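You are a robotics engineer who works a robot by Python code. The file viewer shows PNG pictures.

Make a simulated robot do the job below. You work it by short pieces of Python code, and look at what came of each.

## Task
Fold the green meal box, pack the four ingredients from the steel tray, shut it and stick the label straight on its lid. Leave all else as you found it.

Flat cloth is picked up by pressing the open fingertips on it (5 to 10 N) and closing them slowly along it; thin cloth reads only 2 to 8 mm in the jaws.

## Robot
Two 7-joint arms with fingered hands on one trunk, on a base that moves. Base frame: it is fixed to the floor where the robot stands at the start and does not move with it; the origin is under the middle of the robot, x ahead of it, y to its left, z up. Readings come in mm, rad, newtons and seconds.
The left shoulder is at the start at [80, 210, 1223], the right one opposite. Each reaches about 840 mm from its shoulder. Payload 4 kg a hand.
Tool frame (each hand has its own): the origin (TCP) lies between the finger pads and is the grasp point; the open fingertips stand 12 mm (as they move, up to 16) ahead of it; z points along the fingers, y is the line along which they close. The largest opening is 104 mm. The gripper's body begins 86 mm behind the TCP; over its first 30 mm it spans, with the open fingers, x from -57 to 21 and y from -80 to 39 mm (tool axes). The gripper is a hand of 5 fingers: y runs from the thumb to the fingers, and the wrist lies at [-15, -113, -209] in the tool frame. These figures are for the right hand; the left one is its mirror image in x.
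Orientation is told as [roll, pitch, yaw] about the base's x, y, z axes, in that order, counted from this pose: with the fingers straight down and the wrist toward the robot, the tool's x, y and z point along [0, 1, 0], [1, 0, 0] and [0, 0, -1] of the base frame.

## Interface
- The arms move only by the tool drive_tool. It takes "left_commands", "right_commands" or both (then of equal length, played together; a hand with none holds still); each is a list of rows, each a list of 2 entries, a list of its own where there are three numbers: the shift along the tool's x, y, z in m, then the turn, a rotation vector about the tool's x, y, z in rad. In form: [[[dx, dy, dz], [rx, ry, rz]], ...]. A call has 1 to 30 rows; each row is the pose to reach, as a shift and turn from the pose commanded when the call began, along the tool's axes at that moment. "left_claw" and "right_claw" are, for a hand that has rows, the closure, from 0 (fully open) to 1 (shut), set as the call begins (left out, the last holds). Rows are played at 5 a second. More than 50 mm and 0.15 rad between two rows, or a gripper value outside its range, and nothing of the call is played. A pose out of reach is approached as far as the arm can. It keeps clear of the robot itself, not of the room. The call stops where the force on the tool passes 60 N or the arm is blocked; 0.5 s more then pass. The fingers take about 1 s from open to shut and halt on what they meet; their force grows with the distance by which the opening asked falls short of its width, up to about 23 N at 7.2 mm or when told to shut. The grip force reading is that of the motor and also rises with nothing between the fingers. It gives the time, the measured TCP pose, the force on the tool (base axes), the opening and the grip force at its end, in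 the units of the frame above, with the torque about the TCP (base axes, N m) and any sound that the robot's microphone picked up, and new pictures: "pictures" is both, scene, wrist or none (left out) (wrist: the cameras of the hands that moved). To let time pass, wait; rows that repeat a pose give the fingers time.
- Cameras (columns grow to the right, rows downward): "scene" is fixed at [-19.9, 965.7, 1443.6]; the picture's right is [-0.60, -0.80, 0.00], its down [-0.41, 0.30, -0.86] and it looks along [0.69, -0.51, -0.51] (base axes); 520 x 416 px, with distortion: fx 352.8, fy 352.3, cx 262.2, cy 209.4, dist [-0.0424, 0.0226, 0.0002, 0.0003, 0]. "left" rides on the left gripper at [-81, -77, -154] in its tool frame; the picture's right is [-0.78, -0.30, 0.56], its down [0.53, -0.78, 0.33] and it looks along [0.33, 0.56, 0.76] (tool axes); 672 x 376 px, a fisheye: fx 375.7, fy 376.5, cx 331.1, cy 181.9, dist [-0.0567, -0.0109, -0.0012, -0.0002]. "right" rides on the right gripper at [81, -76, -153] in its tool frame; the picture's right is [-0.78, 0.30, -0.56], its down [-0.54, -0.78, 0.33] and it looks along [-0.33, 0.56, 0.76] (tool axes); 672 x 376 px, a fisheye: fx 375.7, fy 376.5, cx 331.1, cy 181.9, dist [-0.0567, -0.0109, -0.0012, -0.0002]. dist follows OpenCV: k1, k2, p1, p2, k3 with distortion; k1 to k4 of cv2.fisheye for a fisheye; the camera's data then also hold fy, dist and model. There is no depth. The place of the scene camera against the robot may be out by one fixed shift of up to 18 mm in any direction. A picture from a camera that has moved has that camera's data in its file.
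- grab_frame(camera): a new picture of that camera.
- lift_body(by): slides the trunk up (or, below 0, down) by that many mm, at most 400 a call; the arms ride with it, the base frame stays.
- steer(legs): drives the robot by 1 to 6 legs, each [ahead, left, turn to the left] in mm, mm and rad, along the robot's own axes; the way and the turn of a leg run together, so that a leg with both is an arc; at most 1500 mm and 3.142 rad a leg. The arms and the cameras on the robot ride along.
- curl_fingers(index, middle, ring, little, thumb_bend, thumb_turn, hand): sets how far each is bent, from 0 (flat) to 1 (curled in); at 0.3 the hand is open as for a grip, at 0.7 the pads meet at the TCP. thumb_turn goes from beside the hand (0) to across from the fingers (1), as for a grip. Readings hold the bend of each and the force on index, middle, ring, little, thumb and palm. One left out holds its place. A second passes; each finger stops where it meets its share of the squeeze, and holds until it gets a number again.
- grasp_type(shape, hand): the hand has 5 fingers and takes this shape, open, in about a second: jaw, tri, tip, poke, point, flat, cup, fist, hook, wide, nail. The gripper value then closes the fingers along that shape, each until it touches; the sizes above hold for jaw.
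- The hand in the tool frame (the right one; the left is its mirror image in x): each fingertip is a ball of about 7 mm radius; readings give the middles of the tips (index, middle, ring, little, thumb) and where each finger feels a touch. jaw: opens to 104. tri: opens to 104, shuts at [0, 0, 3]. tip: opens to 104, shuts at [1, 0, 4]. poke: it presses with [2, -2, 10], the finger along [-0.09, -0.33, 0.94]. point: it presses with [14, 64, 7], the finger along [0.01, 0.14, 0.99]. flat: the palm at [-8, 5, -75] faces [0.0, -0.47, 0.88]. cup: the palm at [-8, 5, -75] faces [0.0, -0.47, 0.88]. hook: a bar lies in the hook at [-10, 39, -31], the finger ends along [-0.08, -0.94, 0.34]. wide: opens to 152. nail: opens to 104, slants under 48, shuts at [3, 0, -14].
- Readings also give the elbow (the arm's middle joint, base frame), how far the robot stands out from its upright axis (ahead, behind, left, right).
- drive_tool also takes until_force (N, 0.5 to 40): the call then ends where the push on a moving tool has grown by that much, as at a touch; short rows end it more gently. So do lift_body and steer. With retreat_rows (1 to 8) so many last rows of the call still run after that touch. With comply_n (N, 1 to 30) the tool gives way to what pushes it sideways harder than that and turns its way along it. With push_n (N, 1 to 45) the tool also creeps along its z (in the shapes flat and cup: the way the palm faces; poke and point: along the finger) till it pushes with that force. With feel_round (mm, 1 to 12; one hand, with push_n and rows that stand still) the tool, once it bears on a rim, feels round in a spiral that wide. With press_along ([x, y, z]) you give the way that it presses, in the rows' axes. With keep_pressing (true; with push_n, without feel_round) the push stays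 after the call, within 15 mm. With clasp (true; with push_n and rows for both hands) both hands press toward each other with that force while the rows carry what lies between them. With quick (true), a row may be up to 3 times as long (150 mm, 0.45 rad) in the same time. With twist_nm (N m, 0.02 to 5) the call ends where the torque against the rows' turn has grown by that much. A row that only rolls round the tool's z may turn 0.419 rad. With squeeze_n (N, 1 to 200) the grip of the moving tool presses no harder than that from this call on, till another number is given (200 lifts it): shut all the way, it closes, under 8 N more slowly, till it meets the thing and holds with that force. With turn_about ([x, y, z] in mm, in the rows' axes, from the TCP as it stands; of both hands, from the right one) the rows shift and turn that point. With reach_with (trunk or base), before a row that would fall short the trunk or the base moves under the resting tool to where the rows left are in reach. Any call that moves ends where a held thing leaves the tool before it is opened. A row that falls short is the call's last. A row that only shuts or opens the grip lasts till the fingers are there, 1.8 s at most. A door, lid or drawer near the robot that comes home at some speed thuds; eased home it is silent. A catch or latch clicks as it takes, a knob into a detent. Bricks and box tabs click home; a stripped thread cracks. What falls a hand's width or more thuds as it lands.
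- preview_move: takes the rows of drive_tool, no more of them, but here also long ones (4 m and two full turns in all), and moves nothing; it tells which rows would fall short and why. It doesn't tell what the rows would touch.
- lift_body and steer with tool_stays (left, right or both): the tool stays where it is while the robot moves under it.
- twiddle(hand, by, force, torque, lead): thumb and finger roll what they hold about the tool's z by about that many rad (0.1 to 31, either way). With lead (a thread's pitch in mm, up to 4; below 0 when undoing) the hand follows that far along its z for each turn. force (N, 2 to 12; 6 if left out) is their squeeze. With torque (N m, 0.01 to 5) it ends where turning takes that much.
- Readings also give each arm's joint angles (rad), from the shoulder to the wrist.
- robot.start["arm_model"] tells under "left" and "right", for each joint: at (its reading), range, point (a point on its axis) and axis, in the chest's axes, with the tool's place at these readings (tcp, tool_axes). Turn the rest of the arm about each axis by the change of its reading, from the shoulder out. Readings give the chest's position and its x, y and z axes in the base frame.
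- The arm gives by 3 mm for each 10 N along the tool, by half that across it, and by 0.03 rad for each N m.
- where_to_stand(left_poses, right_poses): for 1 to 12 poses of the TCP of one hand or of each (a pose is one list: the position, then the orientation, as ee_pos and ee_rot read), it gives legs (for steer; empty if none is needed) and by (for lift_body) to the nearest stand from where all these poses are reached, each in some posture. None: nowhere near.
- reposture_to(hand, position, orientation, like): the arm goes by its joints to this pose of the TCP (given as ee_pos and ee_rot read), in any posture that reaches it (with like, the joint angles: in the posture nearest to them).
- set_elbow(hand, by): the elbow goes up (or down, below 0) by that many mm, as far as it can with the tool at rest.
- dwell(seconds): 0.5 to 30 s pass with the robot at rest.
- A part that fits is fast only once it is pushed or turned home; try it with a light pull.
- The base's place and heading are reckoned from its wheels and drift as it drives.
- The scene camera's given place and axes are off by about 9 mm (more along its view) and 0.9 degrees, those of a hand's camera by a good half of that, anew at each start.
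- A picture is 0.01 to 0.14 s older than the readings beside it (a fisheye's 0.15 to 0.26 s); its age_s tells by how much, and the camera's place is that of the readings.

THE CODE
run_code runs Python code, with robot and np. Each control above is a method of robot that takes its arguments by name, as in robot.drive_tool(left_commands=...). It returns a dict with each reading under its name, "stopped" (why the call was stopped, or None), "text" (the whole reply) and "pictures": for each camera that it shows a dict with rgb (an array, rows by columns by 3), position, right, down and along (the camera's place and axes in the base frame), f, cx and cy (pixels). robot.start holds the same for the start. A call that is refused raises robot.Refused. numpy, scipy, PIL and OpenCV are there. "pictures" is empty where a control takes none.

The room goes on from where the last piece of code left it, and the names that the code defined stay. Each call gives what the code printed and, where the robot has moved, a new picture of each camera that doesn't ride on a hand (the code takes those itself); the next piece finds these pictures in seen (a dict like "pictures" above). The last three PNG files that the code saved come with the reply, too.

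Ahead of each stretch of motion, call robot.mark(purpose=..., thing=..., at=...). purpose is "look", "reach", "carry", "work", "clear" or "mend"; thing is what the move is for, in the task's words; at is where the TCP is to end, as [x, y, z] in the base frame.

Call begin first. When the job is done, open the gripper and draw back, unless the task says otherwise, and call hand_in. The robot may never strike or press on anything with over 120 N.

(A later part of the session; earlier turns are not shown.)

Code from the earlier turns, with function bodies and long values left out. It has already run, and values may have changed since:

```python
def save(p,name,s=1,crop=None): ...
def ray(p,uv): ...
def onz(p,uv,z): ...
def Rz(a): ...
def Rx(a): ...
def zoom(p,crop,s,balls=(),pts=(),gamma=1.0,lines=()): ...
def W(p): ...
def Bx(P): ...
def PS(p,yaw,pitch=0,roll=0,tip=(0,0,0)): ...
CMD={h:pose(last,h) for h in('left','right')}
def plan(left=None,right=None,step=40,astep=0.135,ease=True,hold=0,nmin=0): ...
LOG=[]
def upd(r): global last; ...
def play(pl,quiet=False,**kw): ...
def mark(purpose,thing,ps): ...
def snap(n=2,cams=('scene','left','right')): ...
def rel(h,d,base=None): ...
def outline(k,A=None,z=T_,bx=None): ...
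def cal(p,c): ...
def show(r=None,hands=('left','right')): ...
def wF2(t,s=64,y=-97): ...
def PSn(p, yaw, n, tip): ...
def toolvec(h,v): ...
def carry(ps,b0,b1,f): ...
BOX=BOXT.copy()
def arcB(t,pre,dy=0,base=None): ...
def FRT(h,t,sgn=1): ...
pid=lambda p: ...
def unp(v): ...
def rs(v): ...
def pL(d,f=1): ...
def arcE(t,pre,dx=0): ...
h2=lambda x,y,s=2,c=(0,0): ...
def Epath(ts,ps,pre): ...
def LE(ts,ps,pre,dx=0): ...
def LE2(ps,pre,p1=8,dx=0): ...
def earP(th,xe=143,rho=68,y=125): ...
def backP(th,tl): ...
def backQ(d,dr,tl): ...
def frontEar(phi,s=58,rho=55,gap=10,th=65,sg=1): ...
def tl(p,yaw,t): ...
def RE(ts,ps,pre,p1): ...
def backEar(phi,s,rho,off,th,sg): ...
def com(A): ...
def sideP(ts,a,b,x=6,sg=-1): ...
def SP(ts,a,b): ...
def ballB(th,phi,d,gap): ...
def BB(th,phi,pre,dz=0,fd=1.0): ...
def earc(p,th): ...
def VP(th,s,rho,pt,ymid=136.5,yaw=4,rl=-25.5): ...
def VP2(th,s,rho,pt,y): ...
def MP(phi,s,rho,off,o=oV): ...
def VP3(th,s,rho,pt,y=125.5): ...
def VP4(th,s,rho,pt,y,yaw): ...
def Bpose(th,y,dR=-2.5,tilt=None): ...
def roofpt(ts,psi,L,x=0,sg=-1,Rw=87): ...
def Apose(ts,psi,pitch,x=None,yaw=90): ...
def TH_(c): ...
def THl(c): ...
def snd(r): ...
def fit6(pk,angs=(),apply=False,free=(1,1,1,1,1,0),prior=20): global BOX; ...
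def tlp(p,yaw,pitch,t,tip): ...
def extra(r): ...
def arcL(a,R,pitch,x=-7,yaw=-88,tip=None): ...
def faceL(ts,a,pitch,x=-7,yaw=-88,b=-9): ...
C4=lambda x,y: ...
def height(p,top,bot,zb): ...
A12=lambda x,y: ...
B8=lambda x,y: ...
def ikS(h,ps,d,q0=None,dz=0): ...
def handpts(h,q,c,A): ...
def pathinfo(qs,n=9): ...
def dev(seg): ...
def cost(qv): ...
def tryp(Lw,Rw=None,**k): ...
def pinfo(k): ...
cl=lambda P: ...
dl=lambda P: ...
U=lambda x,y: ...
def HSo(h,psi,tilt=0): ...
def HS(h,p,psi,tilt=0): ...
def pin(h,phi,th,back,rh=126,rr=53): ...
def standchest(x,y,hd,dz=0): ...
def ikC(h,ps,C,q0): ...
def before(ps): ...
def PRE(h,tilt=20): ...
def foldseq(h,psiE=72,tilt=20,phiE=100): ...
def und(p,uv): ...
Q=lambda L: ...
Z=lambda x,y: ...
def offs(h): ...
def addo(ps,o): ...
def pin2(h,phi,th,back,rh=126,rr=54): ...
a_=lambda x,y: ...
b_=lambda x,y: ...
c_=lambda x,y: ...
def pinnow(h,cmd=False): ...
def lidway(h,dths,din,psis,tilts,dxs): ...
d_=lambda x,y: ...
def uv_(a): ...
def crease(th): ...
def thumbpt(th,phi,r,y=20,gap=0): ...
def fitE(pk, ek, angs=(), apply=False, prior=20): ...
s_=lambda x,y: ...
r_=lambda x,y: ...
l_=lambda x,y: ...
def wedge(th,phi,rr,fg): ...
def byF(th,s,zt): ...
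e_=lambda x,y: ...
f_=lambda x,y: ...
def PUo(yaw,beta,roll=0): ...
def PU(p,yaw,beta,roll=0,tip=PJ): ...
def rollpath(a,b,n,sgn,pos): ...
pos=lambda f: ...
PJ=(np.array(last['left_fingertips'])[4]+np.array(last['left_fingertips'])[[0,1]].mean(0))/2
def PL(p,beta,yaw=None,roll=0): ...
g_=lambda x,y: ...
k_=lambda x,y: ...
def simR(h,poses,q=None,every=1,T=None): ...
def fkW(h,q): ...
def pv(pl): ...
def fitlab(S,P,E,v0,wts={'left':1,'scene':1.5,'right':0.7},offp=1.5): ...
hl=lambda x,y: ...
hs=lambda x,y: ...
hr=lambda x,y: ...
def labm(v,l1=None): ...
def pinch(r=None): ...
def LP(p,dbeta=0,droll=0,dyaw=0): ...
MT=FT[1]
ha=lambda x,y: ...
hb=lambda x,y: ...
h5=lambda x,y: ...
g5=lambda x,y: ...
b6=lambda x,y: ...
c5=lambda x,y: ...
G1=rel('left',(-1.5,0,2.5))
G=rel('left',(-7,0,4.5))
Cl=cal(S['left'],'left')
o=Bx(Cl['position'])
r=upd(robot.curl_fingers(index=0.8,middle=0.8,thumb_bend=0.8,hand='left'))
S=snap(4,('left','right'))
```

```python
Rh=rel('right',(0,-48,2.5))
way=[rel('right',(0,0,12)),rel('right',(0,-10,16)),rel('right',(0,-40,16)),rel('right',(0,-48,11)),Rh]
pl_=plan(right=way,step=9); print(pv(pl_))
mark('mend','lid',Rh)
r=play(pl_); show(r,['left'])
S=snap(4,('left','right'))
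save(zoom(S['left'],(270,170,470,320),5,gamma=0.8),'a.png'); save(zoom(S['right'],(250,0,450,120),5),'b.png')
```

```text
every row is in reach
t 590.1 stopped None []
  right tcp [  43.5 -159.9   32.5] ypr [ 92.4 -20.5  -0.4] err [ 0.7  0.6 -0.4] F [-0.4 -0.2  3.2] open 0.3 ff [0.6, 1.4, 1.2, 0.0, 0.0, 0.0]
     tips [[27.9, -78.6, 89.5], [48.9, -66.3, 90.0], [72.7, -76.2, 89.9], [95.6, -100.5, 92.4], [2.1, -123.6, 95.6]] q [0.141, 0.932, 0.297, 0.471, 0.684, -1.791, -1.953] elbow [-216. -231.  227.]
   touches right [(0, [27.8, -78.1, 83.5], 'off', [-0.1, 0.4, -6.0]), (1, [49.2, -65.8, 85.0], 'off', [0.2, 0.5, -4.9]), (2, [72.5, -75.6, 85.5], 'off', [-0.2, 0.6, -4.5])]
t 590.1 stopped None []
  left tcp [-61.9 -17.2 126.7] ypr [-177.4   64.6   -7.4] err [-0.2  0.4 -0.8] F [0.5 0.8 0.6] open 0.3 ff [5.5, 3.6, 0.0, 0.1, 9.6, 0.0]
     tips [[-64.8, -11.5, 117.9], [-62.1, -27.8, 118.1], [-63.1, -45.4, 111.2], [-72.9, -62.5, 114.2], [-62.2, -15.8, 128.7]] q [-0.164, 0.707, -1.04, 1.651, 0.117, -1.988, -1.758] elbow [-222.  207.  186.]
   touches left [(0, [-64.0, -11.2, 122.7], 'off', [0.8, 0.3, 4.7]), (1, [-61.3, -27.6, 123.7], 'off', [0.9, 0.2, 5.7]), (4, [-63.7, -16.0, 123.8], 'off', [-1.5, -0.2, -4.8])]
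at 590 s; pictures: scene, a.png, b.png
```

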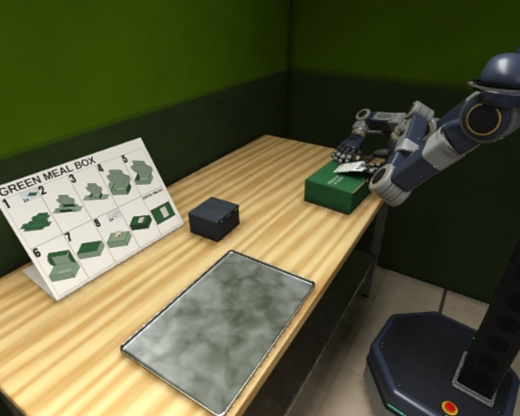

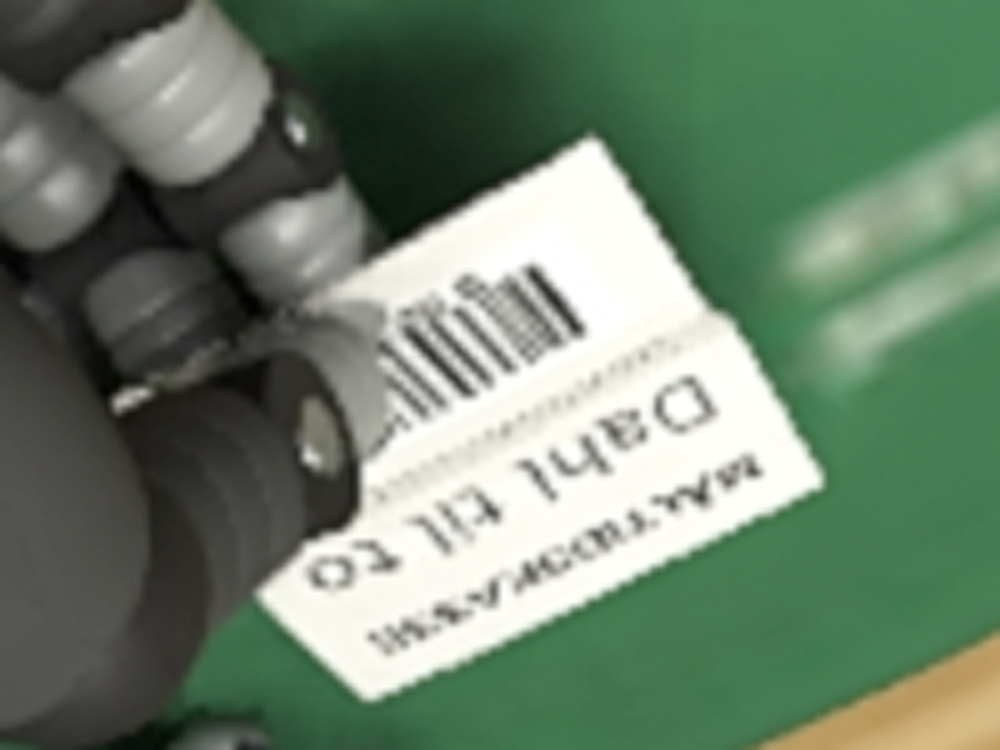

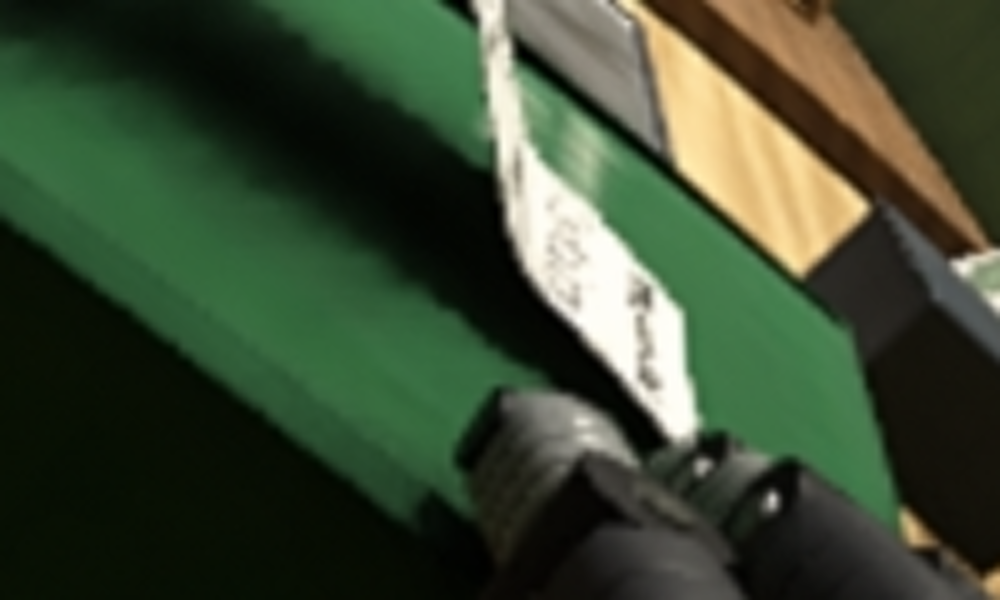

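```python
S=snap(8)
save(zoom(S['left'],(280,185,445,320),8),'a.png'); save(zoom(S['right'],(320,0,420,100),9),'b.png'); save(zoom(S['scene'],(320,145,380,185),18),'c.png')
```

```text
at 590 s; pictures: a.png, b.png, c.png
```

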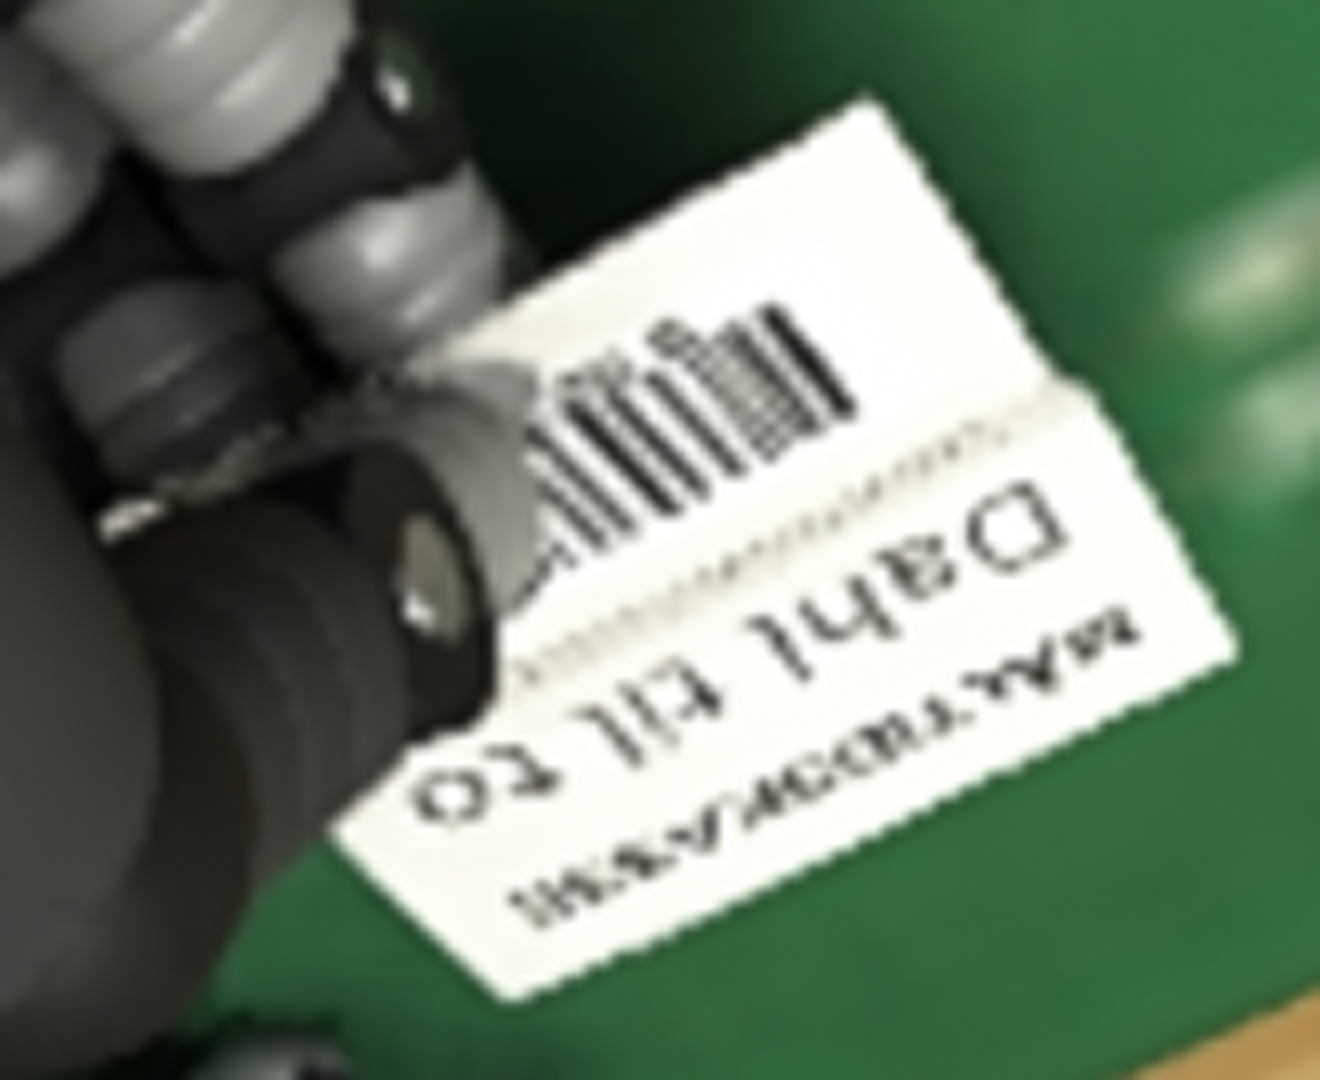

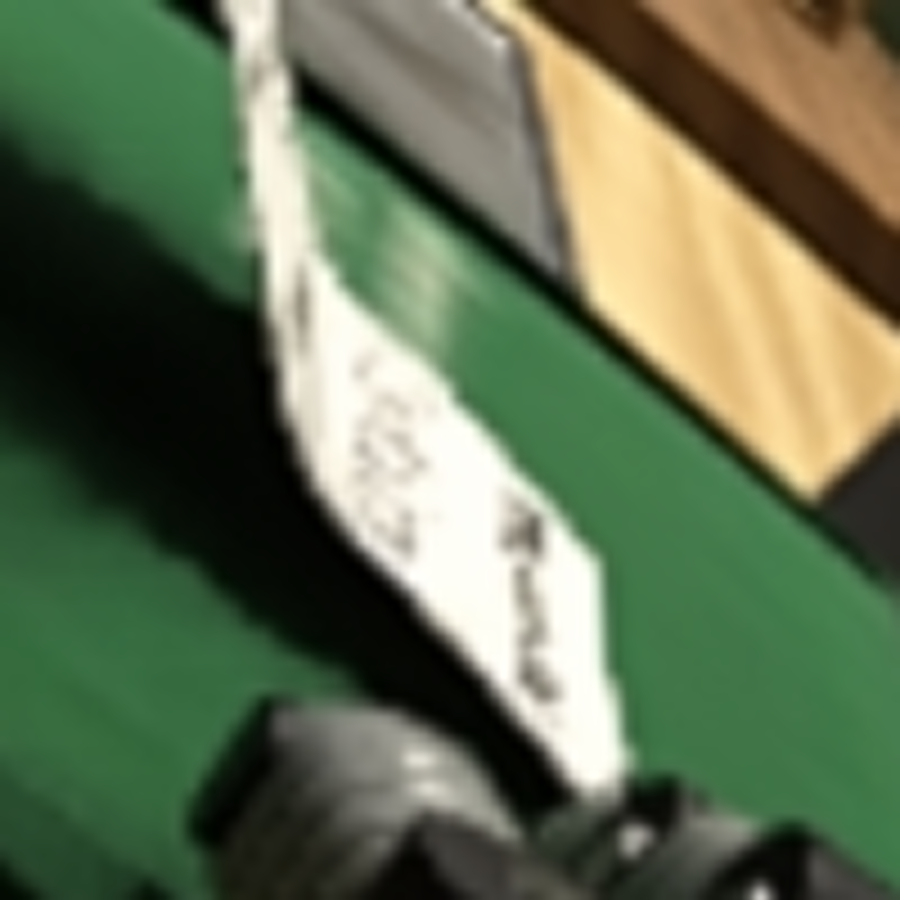

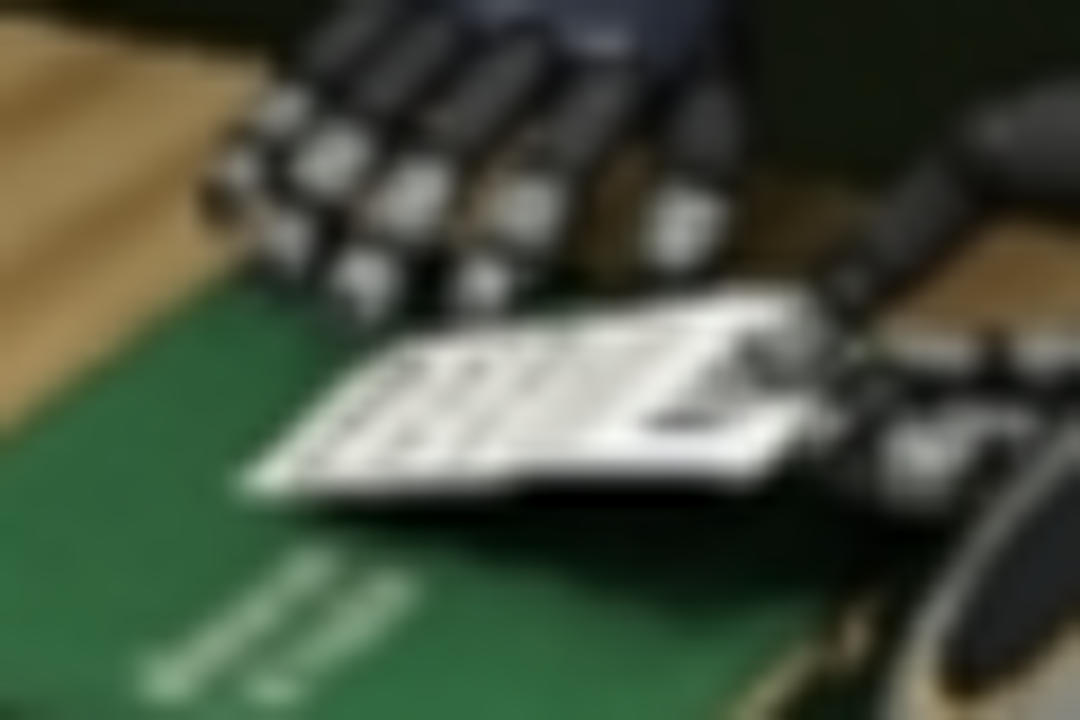

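```python
L1=38.1
hl=lambda x,y:h2(x,y,8,(280,185)); hs=lambda x,y:h2(x,y,18,(320,145)); hr=lambda x,y:h2(x,y,9,(320,0))
P_=[('left','l',0,hl(871,90)),('left','l',3,hl(1244,655)),('left','r',3,hl(508,1007)),('scene','l',3,hs(225,492)),('scene','l',0,hs(752,488)),('scene','r',3,hs(395,338)),('right','l',3,hr(598,558))]
E_=[('left','n',hl(100,520)),('left','n',hl(500,300)),('left','l',hl(960,225)),('left','l',hl(1050,368)),('left','l',hl(1100,412)),('left','r',hl(328,830)),('left','f',hl(880,832)),
    ('scene','l',hs(500,490)),('scene','r',hs(720,288)),('scene','r',hs(560,318)),
    ('right','r',hr(235,60)),('right','r',hr(262,300)),('right','r',hr(350,540)),('right','r',hr(570,785)),('right','l',hr(290,90)),('right','l',hr(440,375)),('right','f',hr(628,760))]
def labm(v,l1=None):
    R=Rz(np.radians(v[3]))@Rx(np.radians(v[4])); c=[np.zeros(3)]
    for a in v[5:8]: c.append(c[-1]+v[9]/3*np.array([np.cos(np.radians(a)),0,-np.sin(np.radians(a))]))
    c=np.array(c); return (c+[0,v[8]/2,0])@R.T+v[:3],(c-[0,v[8]/2,0])@R.T+v[:3]
V=fitlab(S,P_,E_,[-67,-17,124,0,0,10,40,5,76.2,114.3],offp=1.5)
Lf,Rt=labm(V[:10]); LN=[W(dl(Lf)),W(dl(Rt))]+[W(dl(np.array([a,b]))) for a,b in zip(Lf,Rt)]
save(zoom(cal(S['left'],'left'),(200,0,600,376),3,lines=LN+[outline('lid'),outline('front')]),'a.png')
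save(zoom(cal(S['scene'],'scene'),(320,145,380,185),18,lines=LN),'b.png')
save(zoom(cal(S['right'],'right'),(320,0,420,100),9,lines=LN),'c.png')
```

```text
v [-67.3 -18.1 120.3   0.3  -2.3  11.1  41.5   5.3  77.7 113.9] sd [0.9 0.4 1.2 0.2 0.2 1.2 1.1 0.8 0.5 1. ] offs [ 0.7 -1.2  4.  -2.1  0.   1.8]
res [ 0.4  0.2  0.1 -0.9  1.   0.4  0.3 -0.  -1.2 -2.8 -0.4  1.  -0.4  0.1 -0.9 -0.3 -0.   0.1 -0.4 -1.5  0.5 -1.5  0.8  4.3 -0.2  0.6 -0.2  0.9  0.4 -1.4 -0.1]
[[-67.5, 20.7, 118.7], [-30.2, 20.6, 111.4], [-1.8, 19.8, 86.2], [36.0, 19.9, 82.7]] [[-67.1, -56.9, 121.8], [-29.8, -57.0, 114.6], [-1.4, -57.9, 89.4], [36.4, -57.8, 85.9]]
at 590 s; pictures: a.png, b.png, c.png
```

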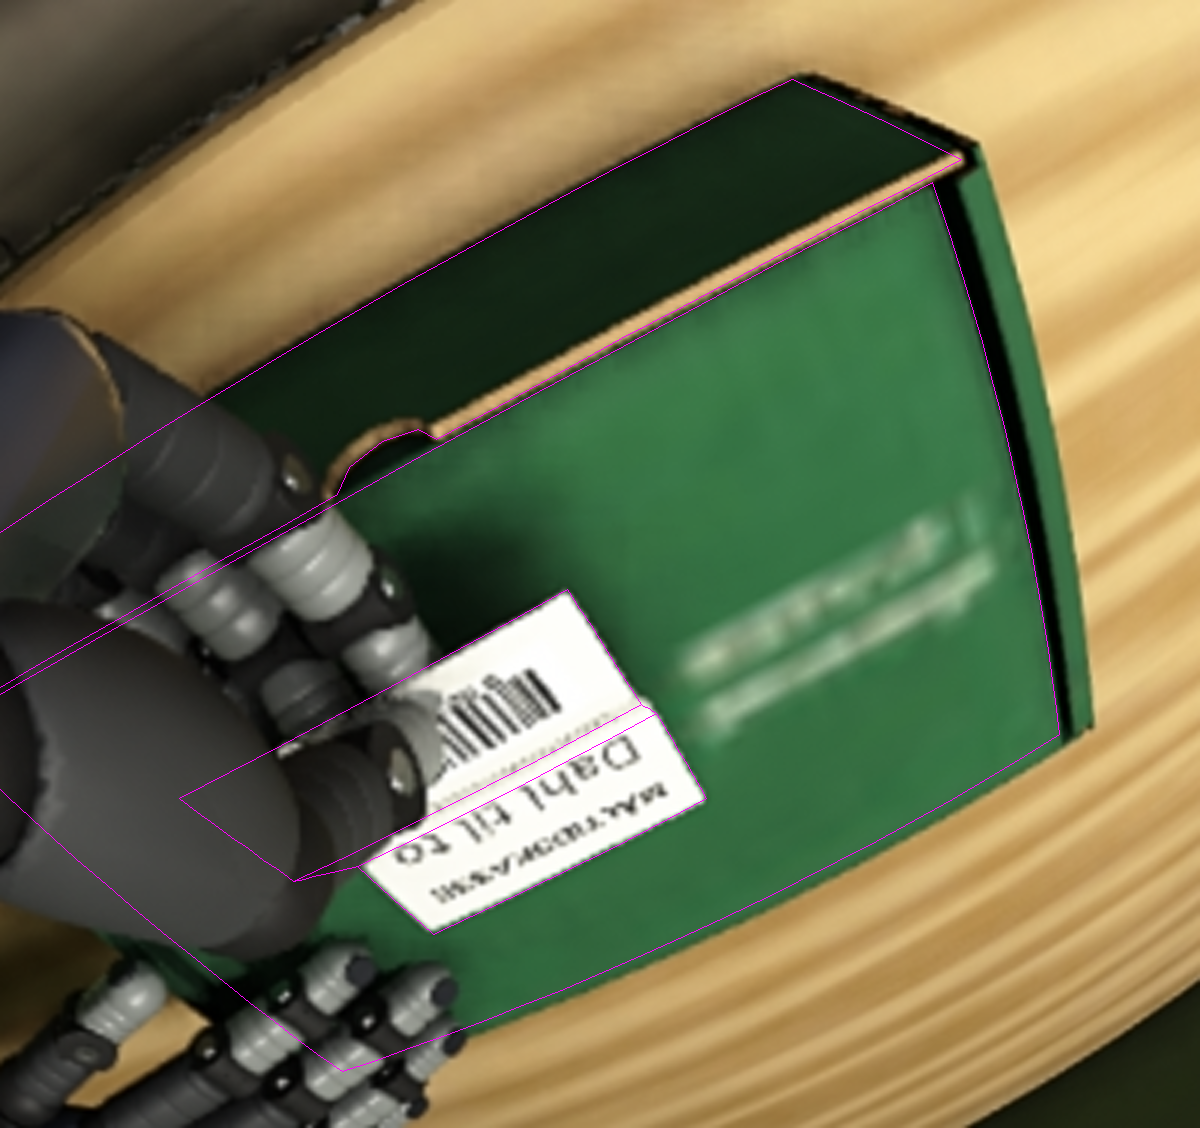

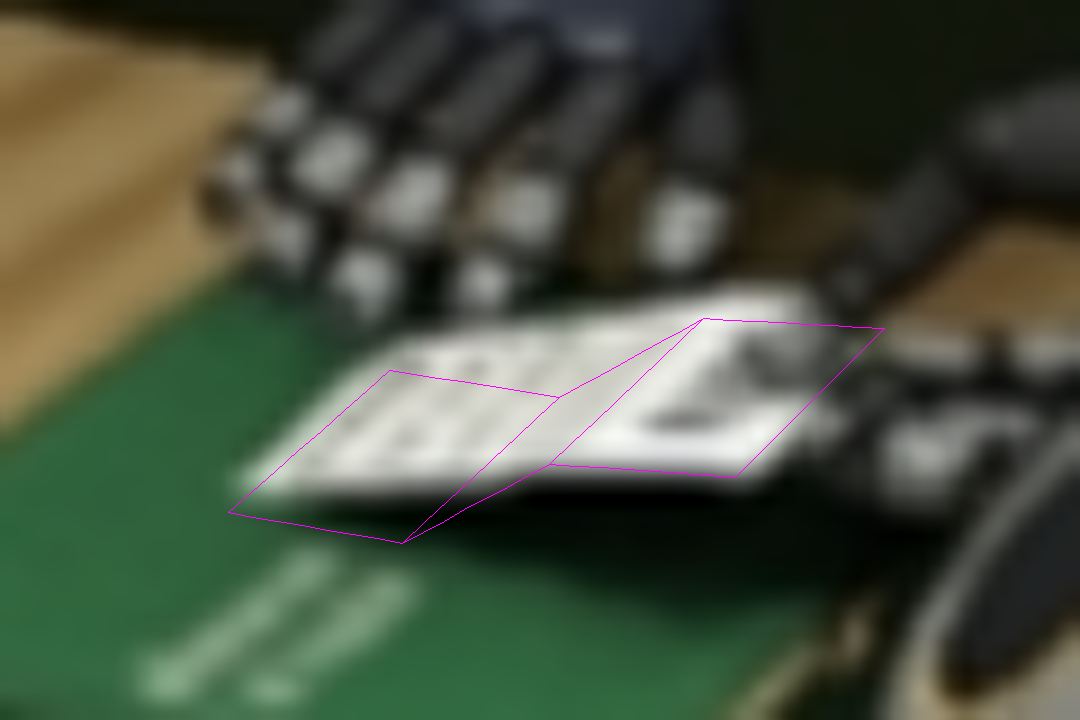

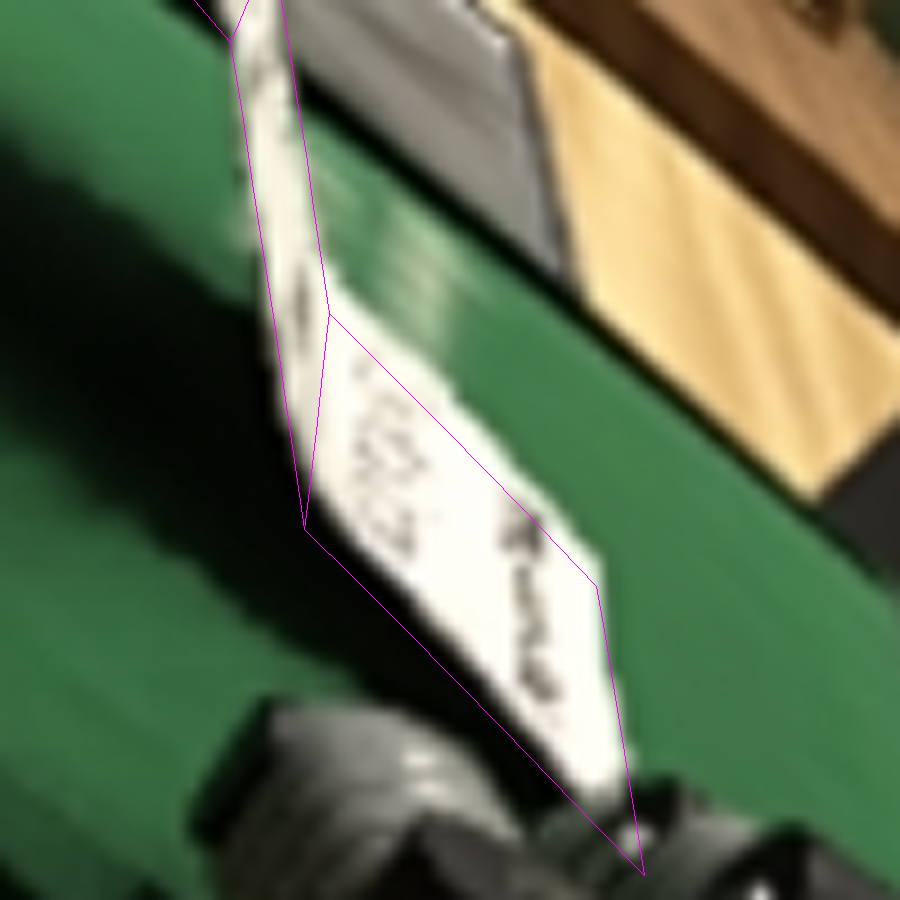

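```python
print({c:S[c].get('age_s') for c in S})
r=upd(robot.dwell(seconds=1)); show(r,['left'])
S=snap(8)
save(zoom(S['left'],(280,185,445,320),8),'a.png'); save(zoom(S['right'],(320,0,420,100),9),'b.png'); save(zoom(S['scene'],(320,145,380,185),18),'c.png')
```

```text
{'scene': 0.048, 'left': 0.23, 'right': 0.187}
t 591.1 stopped None []
  left tcp [-61.5 -16.8 126.6] ypr [-177.3   64.7   -7.3] err [ 0.2  0.8 -0.9] F [-0.  -0.1  0. ] open 0.3 ff [5.7, 3.6, 0.1, 0.0, 9.8, 0.0]
     tips [[-64.3, -11.1, 117.8], [-61.7, -27.4, 118.0], [-62.6, -45.0, 111.1], [-72.4, -62.1, 114.1], [-61.7, -15.4, 128.6]] q [-0.164, 0.707, -1.04, 1.651, 0.117, -1.988, -1.758] elbow [-222.  207.  186.]
     mean F [ 0.14  0.25 -0.11]
   touches left [(0, [-63.8, -9.9, 122.6], 'off', [0.5, 1.1, 4.7]), (1, [-61.6, -27.9, 123.2], 'off', [0.1, -0.5, 5.3]), (4, [-63.5, -16.6, 123.1], 'off', [-1.8, -1.2, -5.4])]
at 591 s; pictures: scene, a.png, b.png, c.png
```

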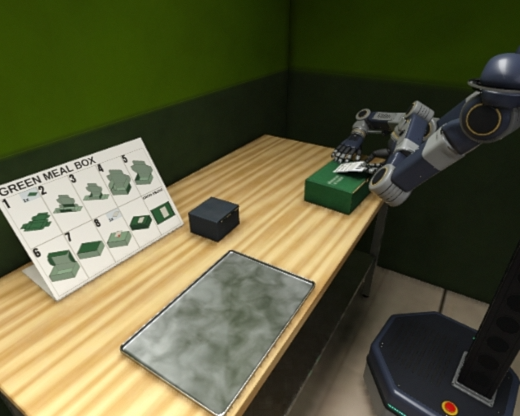

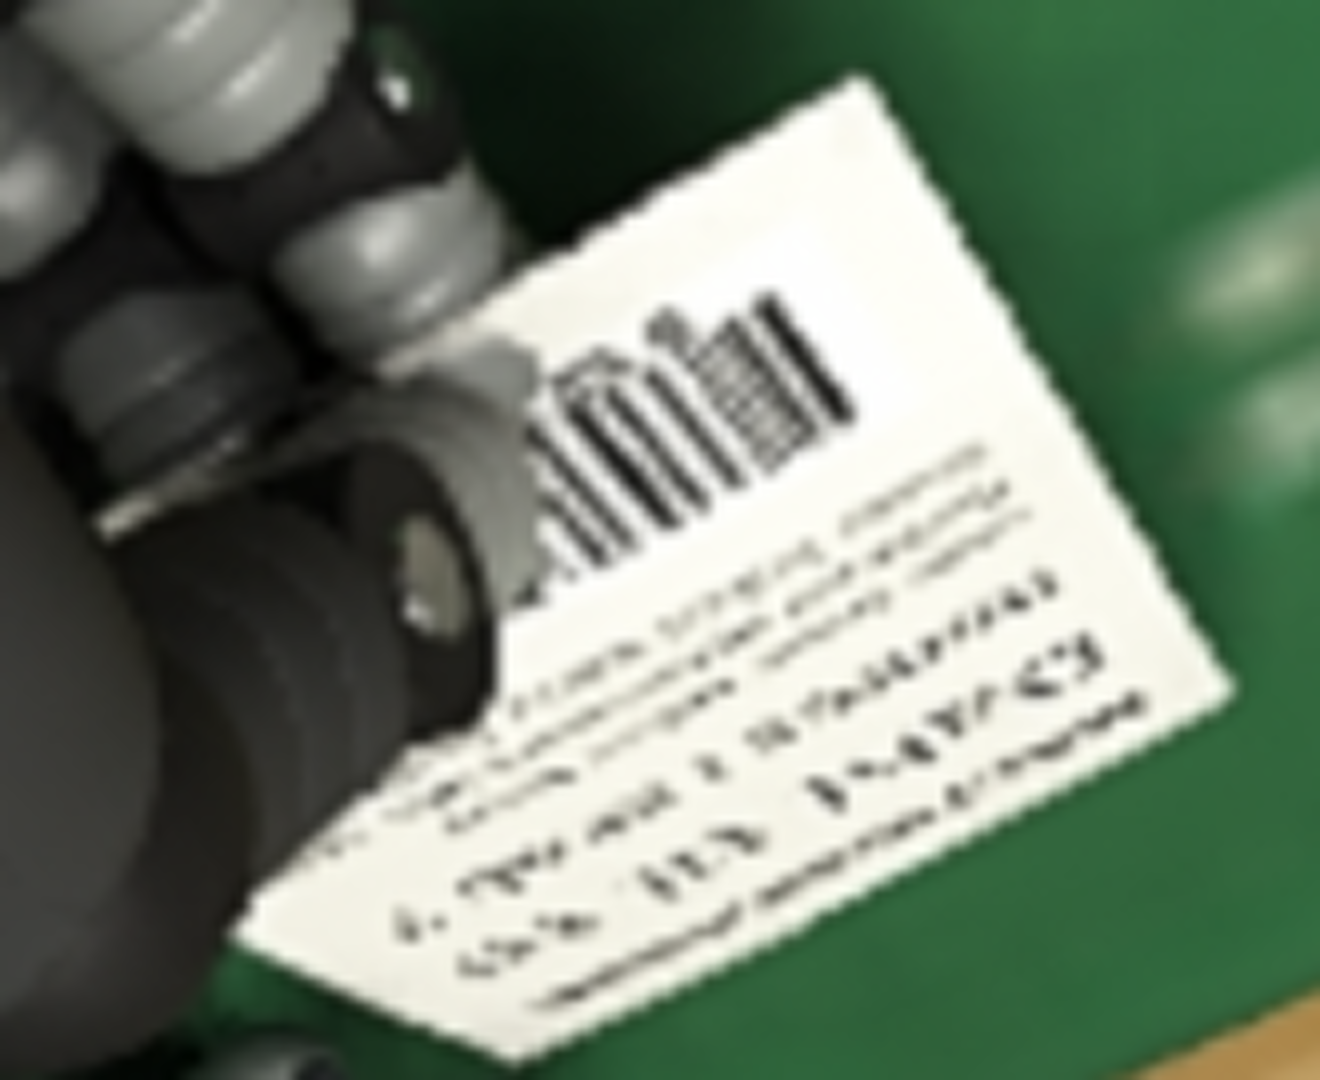

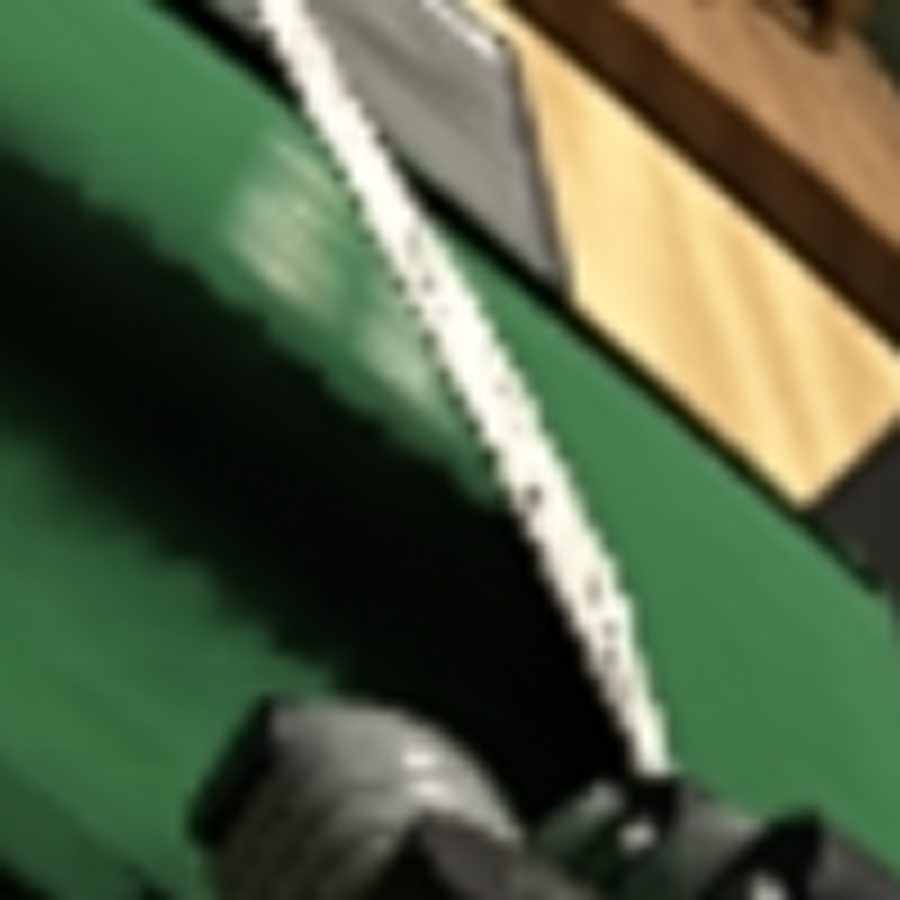

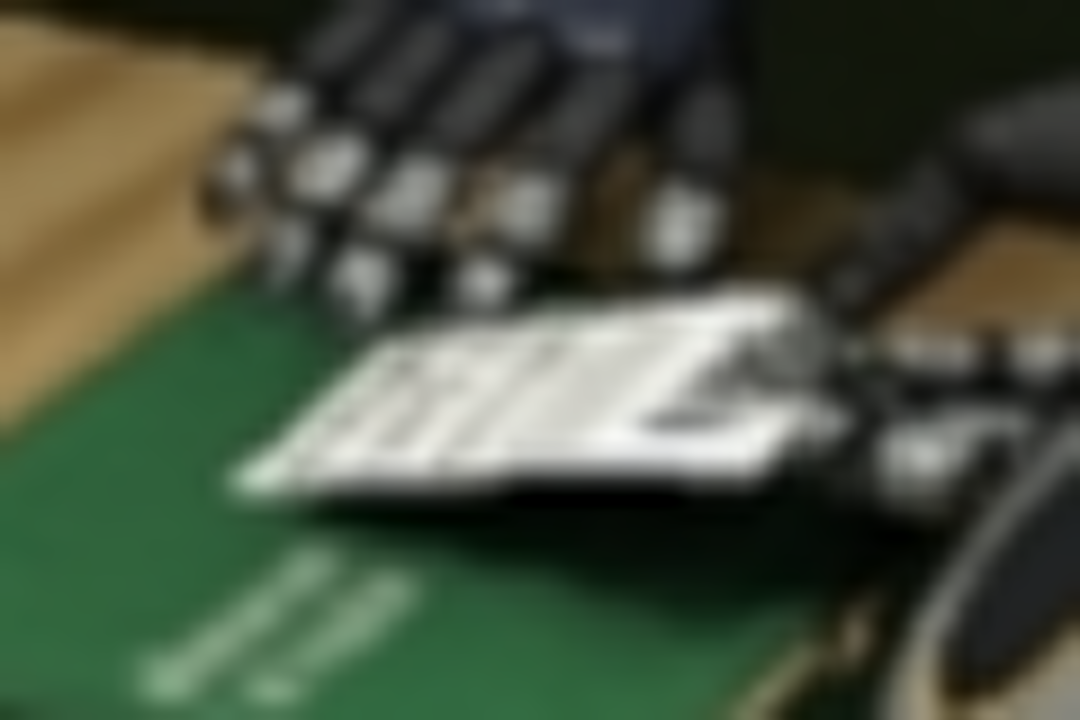

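```python
P_=[('left','l',0,hl(860,68)),('left','l',3,hl(1240,690)),('left','r',3,hl(515,1070)),('scene','l',3,hs(222,490)),('scene','l',0,hs(752,488)),('scene','r',3,hs(390,335)),('right','l',3,hr(628,600))]
E_=[('left','n',hl(95,520)),('left','n',hl(500,280)),('left','l',hl(965,235)),('left','l',hl(1080,410)),('left','l',hl(1160,555)),('left','r',hl(228,938)),('left','f',hl(880,880)),
    ('scene','l',hs(500,488)),('scene','r',hs(720,288)),('scene','r',hs(560,312)),
    ('right','r',hr(258,10)),('right','r',hr(420,320)),('right','r',hr(520,525)),('right','r',hr(635,760)),('right','l',hr(302,5)),('right','l',hr(480,325)),('right','f',hr(668,760))]
V=fitlab(S,P_,E_,[-67,-17,124,0,0,10,20,20,76.2,114.3],offp=1.5)
Lf,Rt=labm(V[:10]); LN=[W(dl(Lf)),W(dl(Rt))]+[W(dl(np.array([a,b]))) for a,b in zip(Lf,Rt)]
save(zoom(cal(S['left'],'left'),(200,0,600,376),3,lines=LN+[outline('lid'),outline('front')]),'a.png')
save(zoom(cal(S['scene'],'scene'),(320,145,380,185),18,lines=LN),'b.png')
save(zoom(cal(S['right'],'right'),(320,0,420,100),9,lines=LN),'c.png')
```

```text
v [-69.2 -17.5 122.3   0.   -5.   10.5  23.   20.5  78.1 114.9] sd [1.  0.4 1.3 0.2 0.2 1.3 0.9 0.8 0.5 1. ] offs [-1.2 -0.6  0.7 -0.3  0.3  1.2]
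res [ 0.6  0.1  0.  -0.6  0.1 -0.1  0.   0.7 -0.1 -1.  -0.2  0.5 -0.5  0.3 -0.9  0.2  0.1 -0.9  0.2 -0.6  0.5 -1.6  0.8  0.9 -0.3 -0.3  0.3  1.  -0.1 -0.7  0.3]
[[-69.3, 21.4, 118.9], [-31.6, 20.8, 112.0], [3.7, 19.5, 97.1], [39.5, 18.4, 83.7]] [[-69.2, -56.4, 125.7], [-31.6, -57.0, 118.7], [3.7, -58.3, 103.9], [39.6, -59.5, 90.5]]
at 591 s; pictures: a.png, b.png, c.png
```

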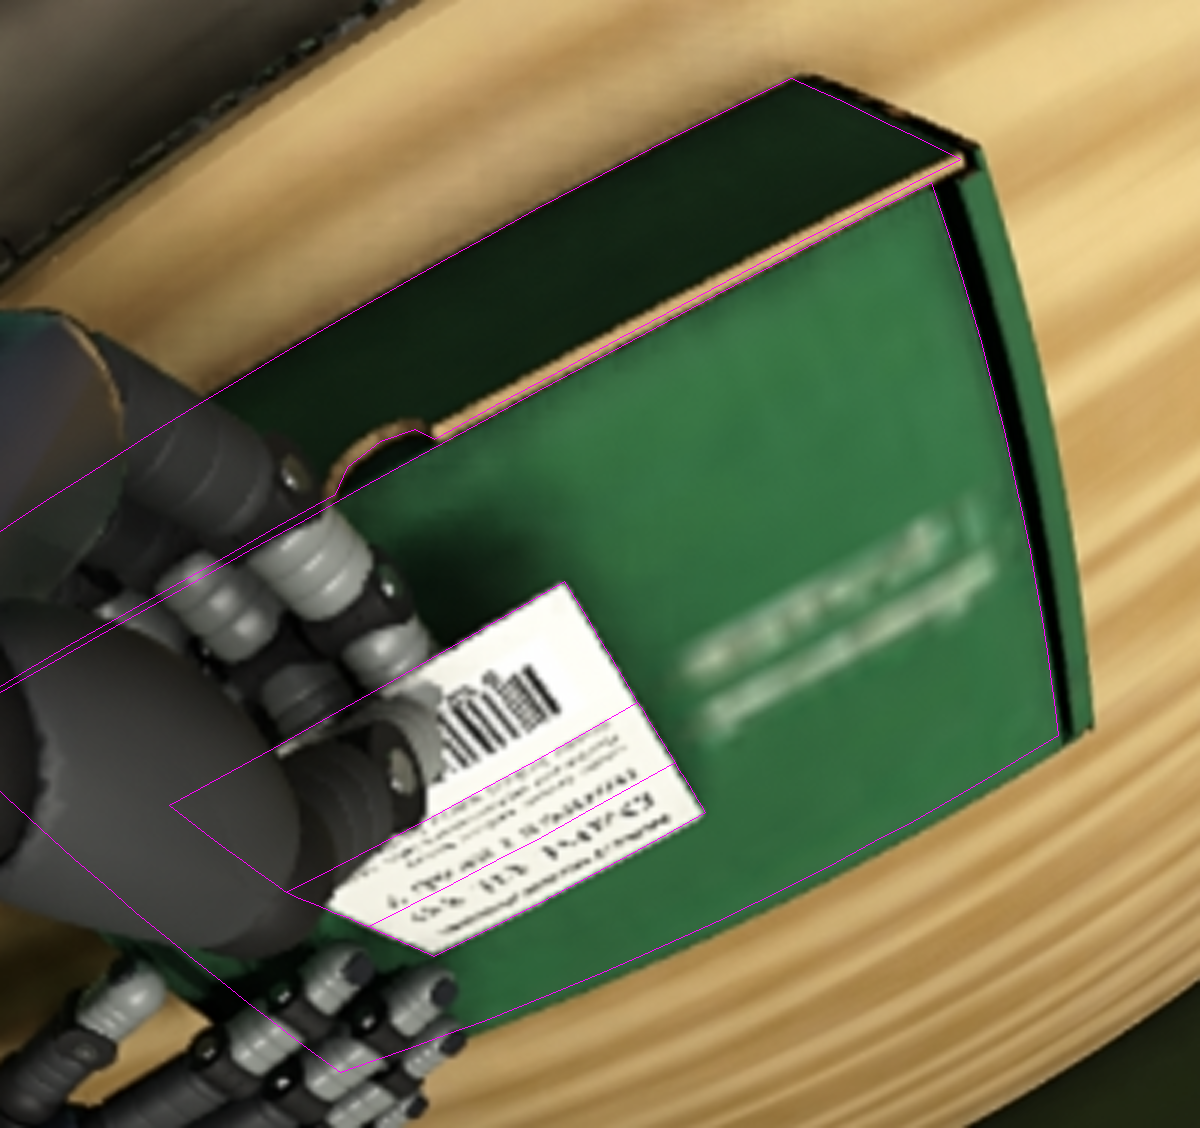

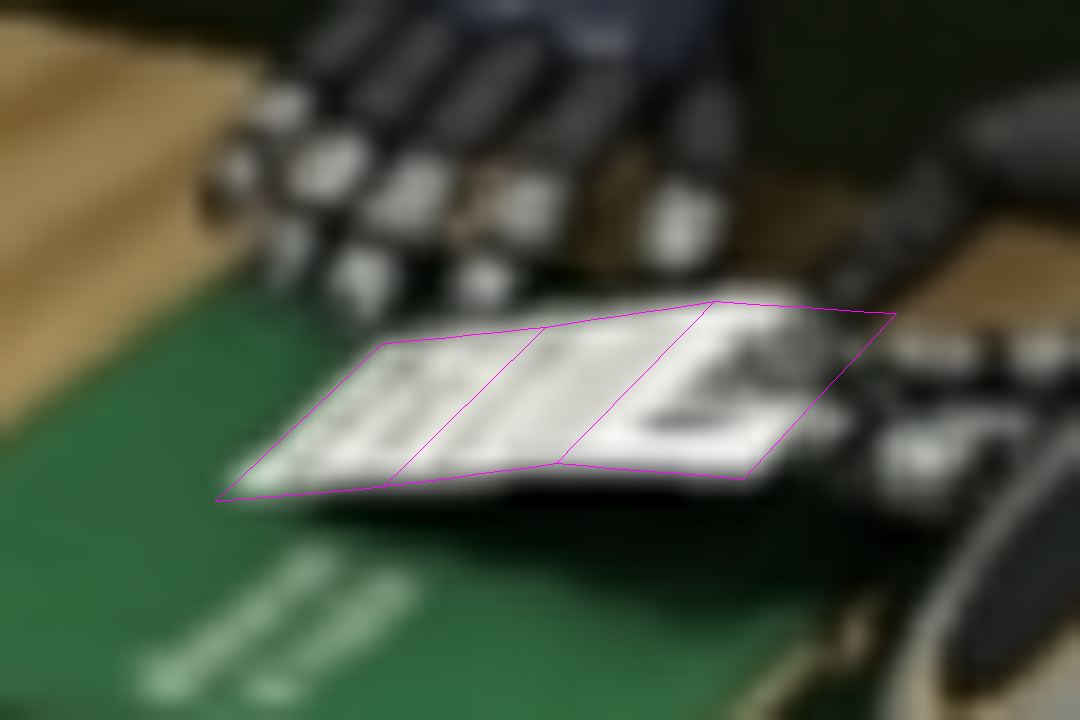

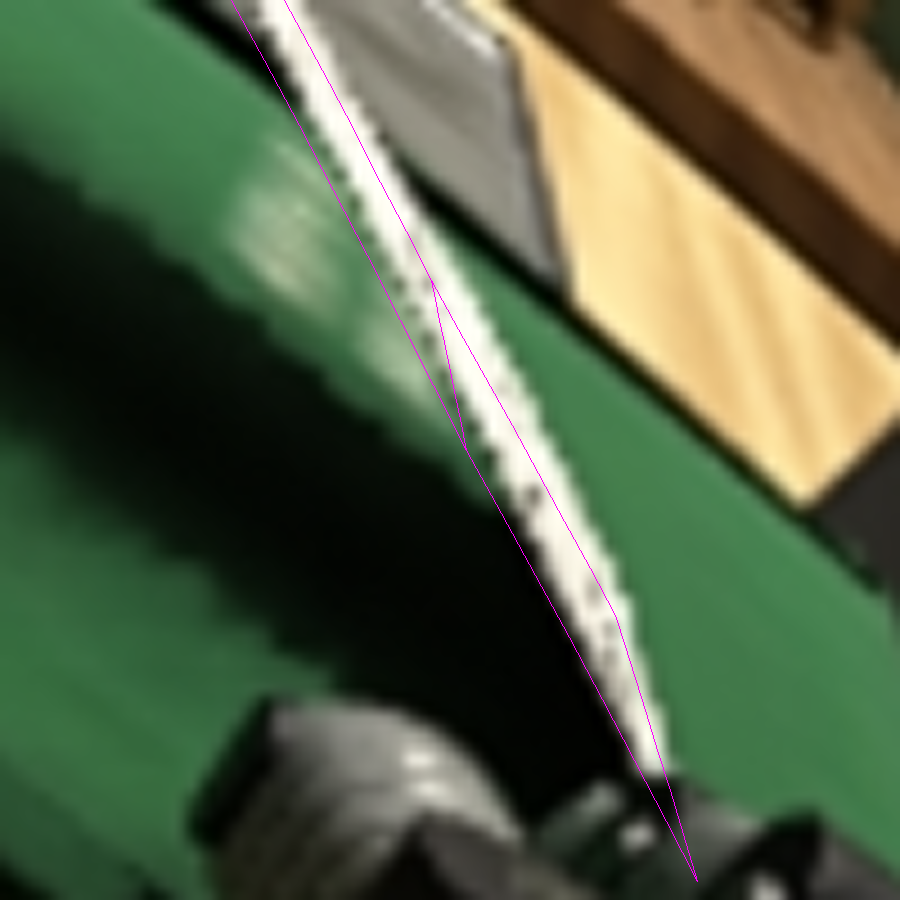

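```python
RC=CMD['left'][1].copy()
pc=Bx(CMD['left'][0]+RC@np.array(PJ)); print(pc,pinch())
# turn about the real contact point
cpt=W([-63,-16.6,123])+offs('left')
def LM(d,droll=0,dyaw=0,base=None):
    p,R=base or CMD['left']; B=Rz(BOX[3]); Q=B@Rz(np.radians(dyaw))@Rx(np.radians(droll))@B.T
    return (cpt+B@np.array(d,float)+Q@(p-cpt),Q@R)
Lw=[LM((0,0,5),2),LM((8,0,8),4),LM((17.5,-0.5,5),4.5),LM((18.5,-0.5,-2.5),4.5)]
B2=PS((47,-20,116),92,-20,0,MT)
Rw=[rel('right',(0,0,22)),rel('right',(0,12,33)),PS((47,-35,122),92,-20,0,MT),B2]
pl_=plan(left=Lw,right=Rw,step=9); print(len(pl_['left']),pv(pl_))
mark('mend','label',Lw[-1])
r=play(pl_)
r=upd(robot.dwell(seconds=0.5))
S=snap(6)
TG=dl(cl(W([[57.2,19.1,85.5],[57.2,-57.1,85.5],[-57.2,-57.1,84.5],[-57.2,19.1,84.5]])))
save(zoom(cal(S['left'],'left'),(200,0,600,376),3,lines=[TG,outline('lid')]),'a.png')
save(zoom(cal(S['scene'],'scene'),(300,125,390,200),12,lines=[TG]),'b.png')
save(zoom(cal(S['right'],'right'),(200,0,450,180),5,lines=[TG]),'c.png')
```

```text
[-58.37 -17.67 126.52] [-58.14 -16.89 125.62]
10 every row is in reach
t 593.5 stopped None []
  left tcp [-42.9 -17.7 123.1] ypr [173.6  64.8 -17.5] err [ 0.4  0.6 -1.9] F [-0.5 -0.  -0.3] open 0.3 ff [5.6, 3.6, 0.0, 0.0, 9.8, 0.1]
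     tips [[-45.6, -11.4, 114.8], [-43.0, -27.7, 113.7], [-43.8, -44.7, 105.6], [-53.6, -62.0, 107.1], [-43.1, -16.5, 125.2]] q [-0.133, 0.84, -1.173, 1.55, 0.257, -1.97, -1.691] elbow [-188.  208.  215.]
   touches left [(0, [-45.1, -10.0, 118.4], 'off', [0.5, 1.4, 3.6]), (1, [-41.1, -28.4, 119.4], 'off', [1.9, -0.7, 5.7]), (4, [-44.9, -16.5, 120.1], 'off', [-1.7, -0.0, -5.0])]
  right tcp [  39.2 -115.8   60. ] ypr [ 92.  -19.9  -0.2] err [-0.7 -2.6 -1.9] F [-0.9  0.1 -0.8] open 0.0 ff [0.0, 0.0, 0.0, 0.0, 0.0, 0.0]
     tips [[25.3, -34.7, 111.7], [47.3, -22.3, 114.1], [68.7, -32.4, 115.9], [91.8, -56.0, 119.1], [-1.8, -78.5, 122.9]] q [0.012, 0.852, 0.318, 0.721, 0.723, -1.836, -1.785] elbow [-227. -196.  208.]
at 594 s; pictures: scene, a.png, b.png, c.png
```

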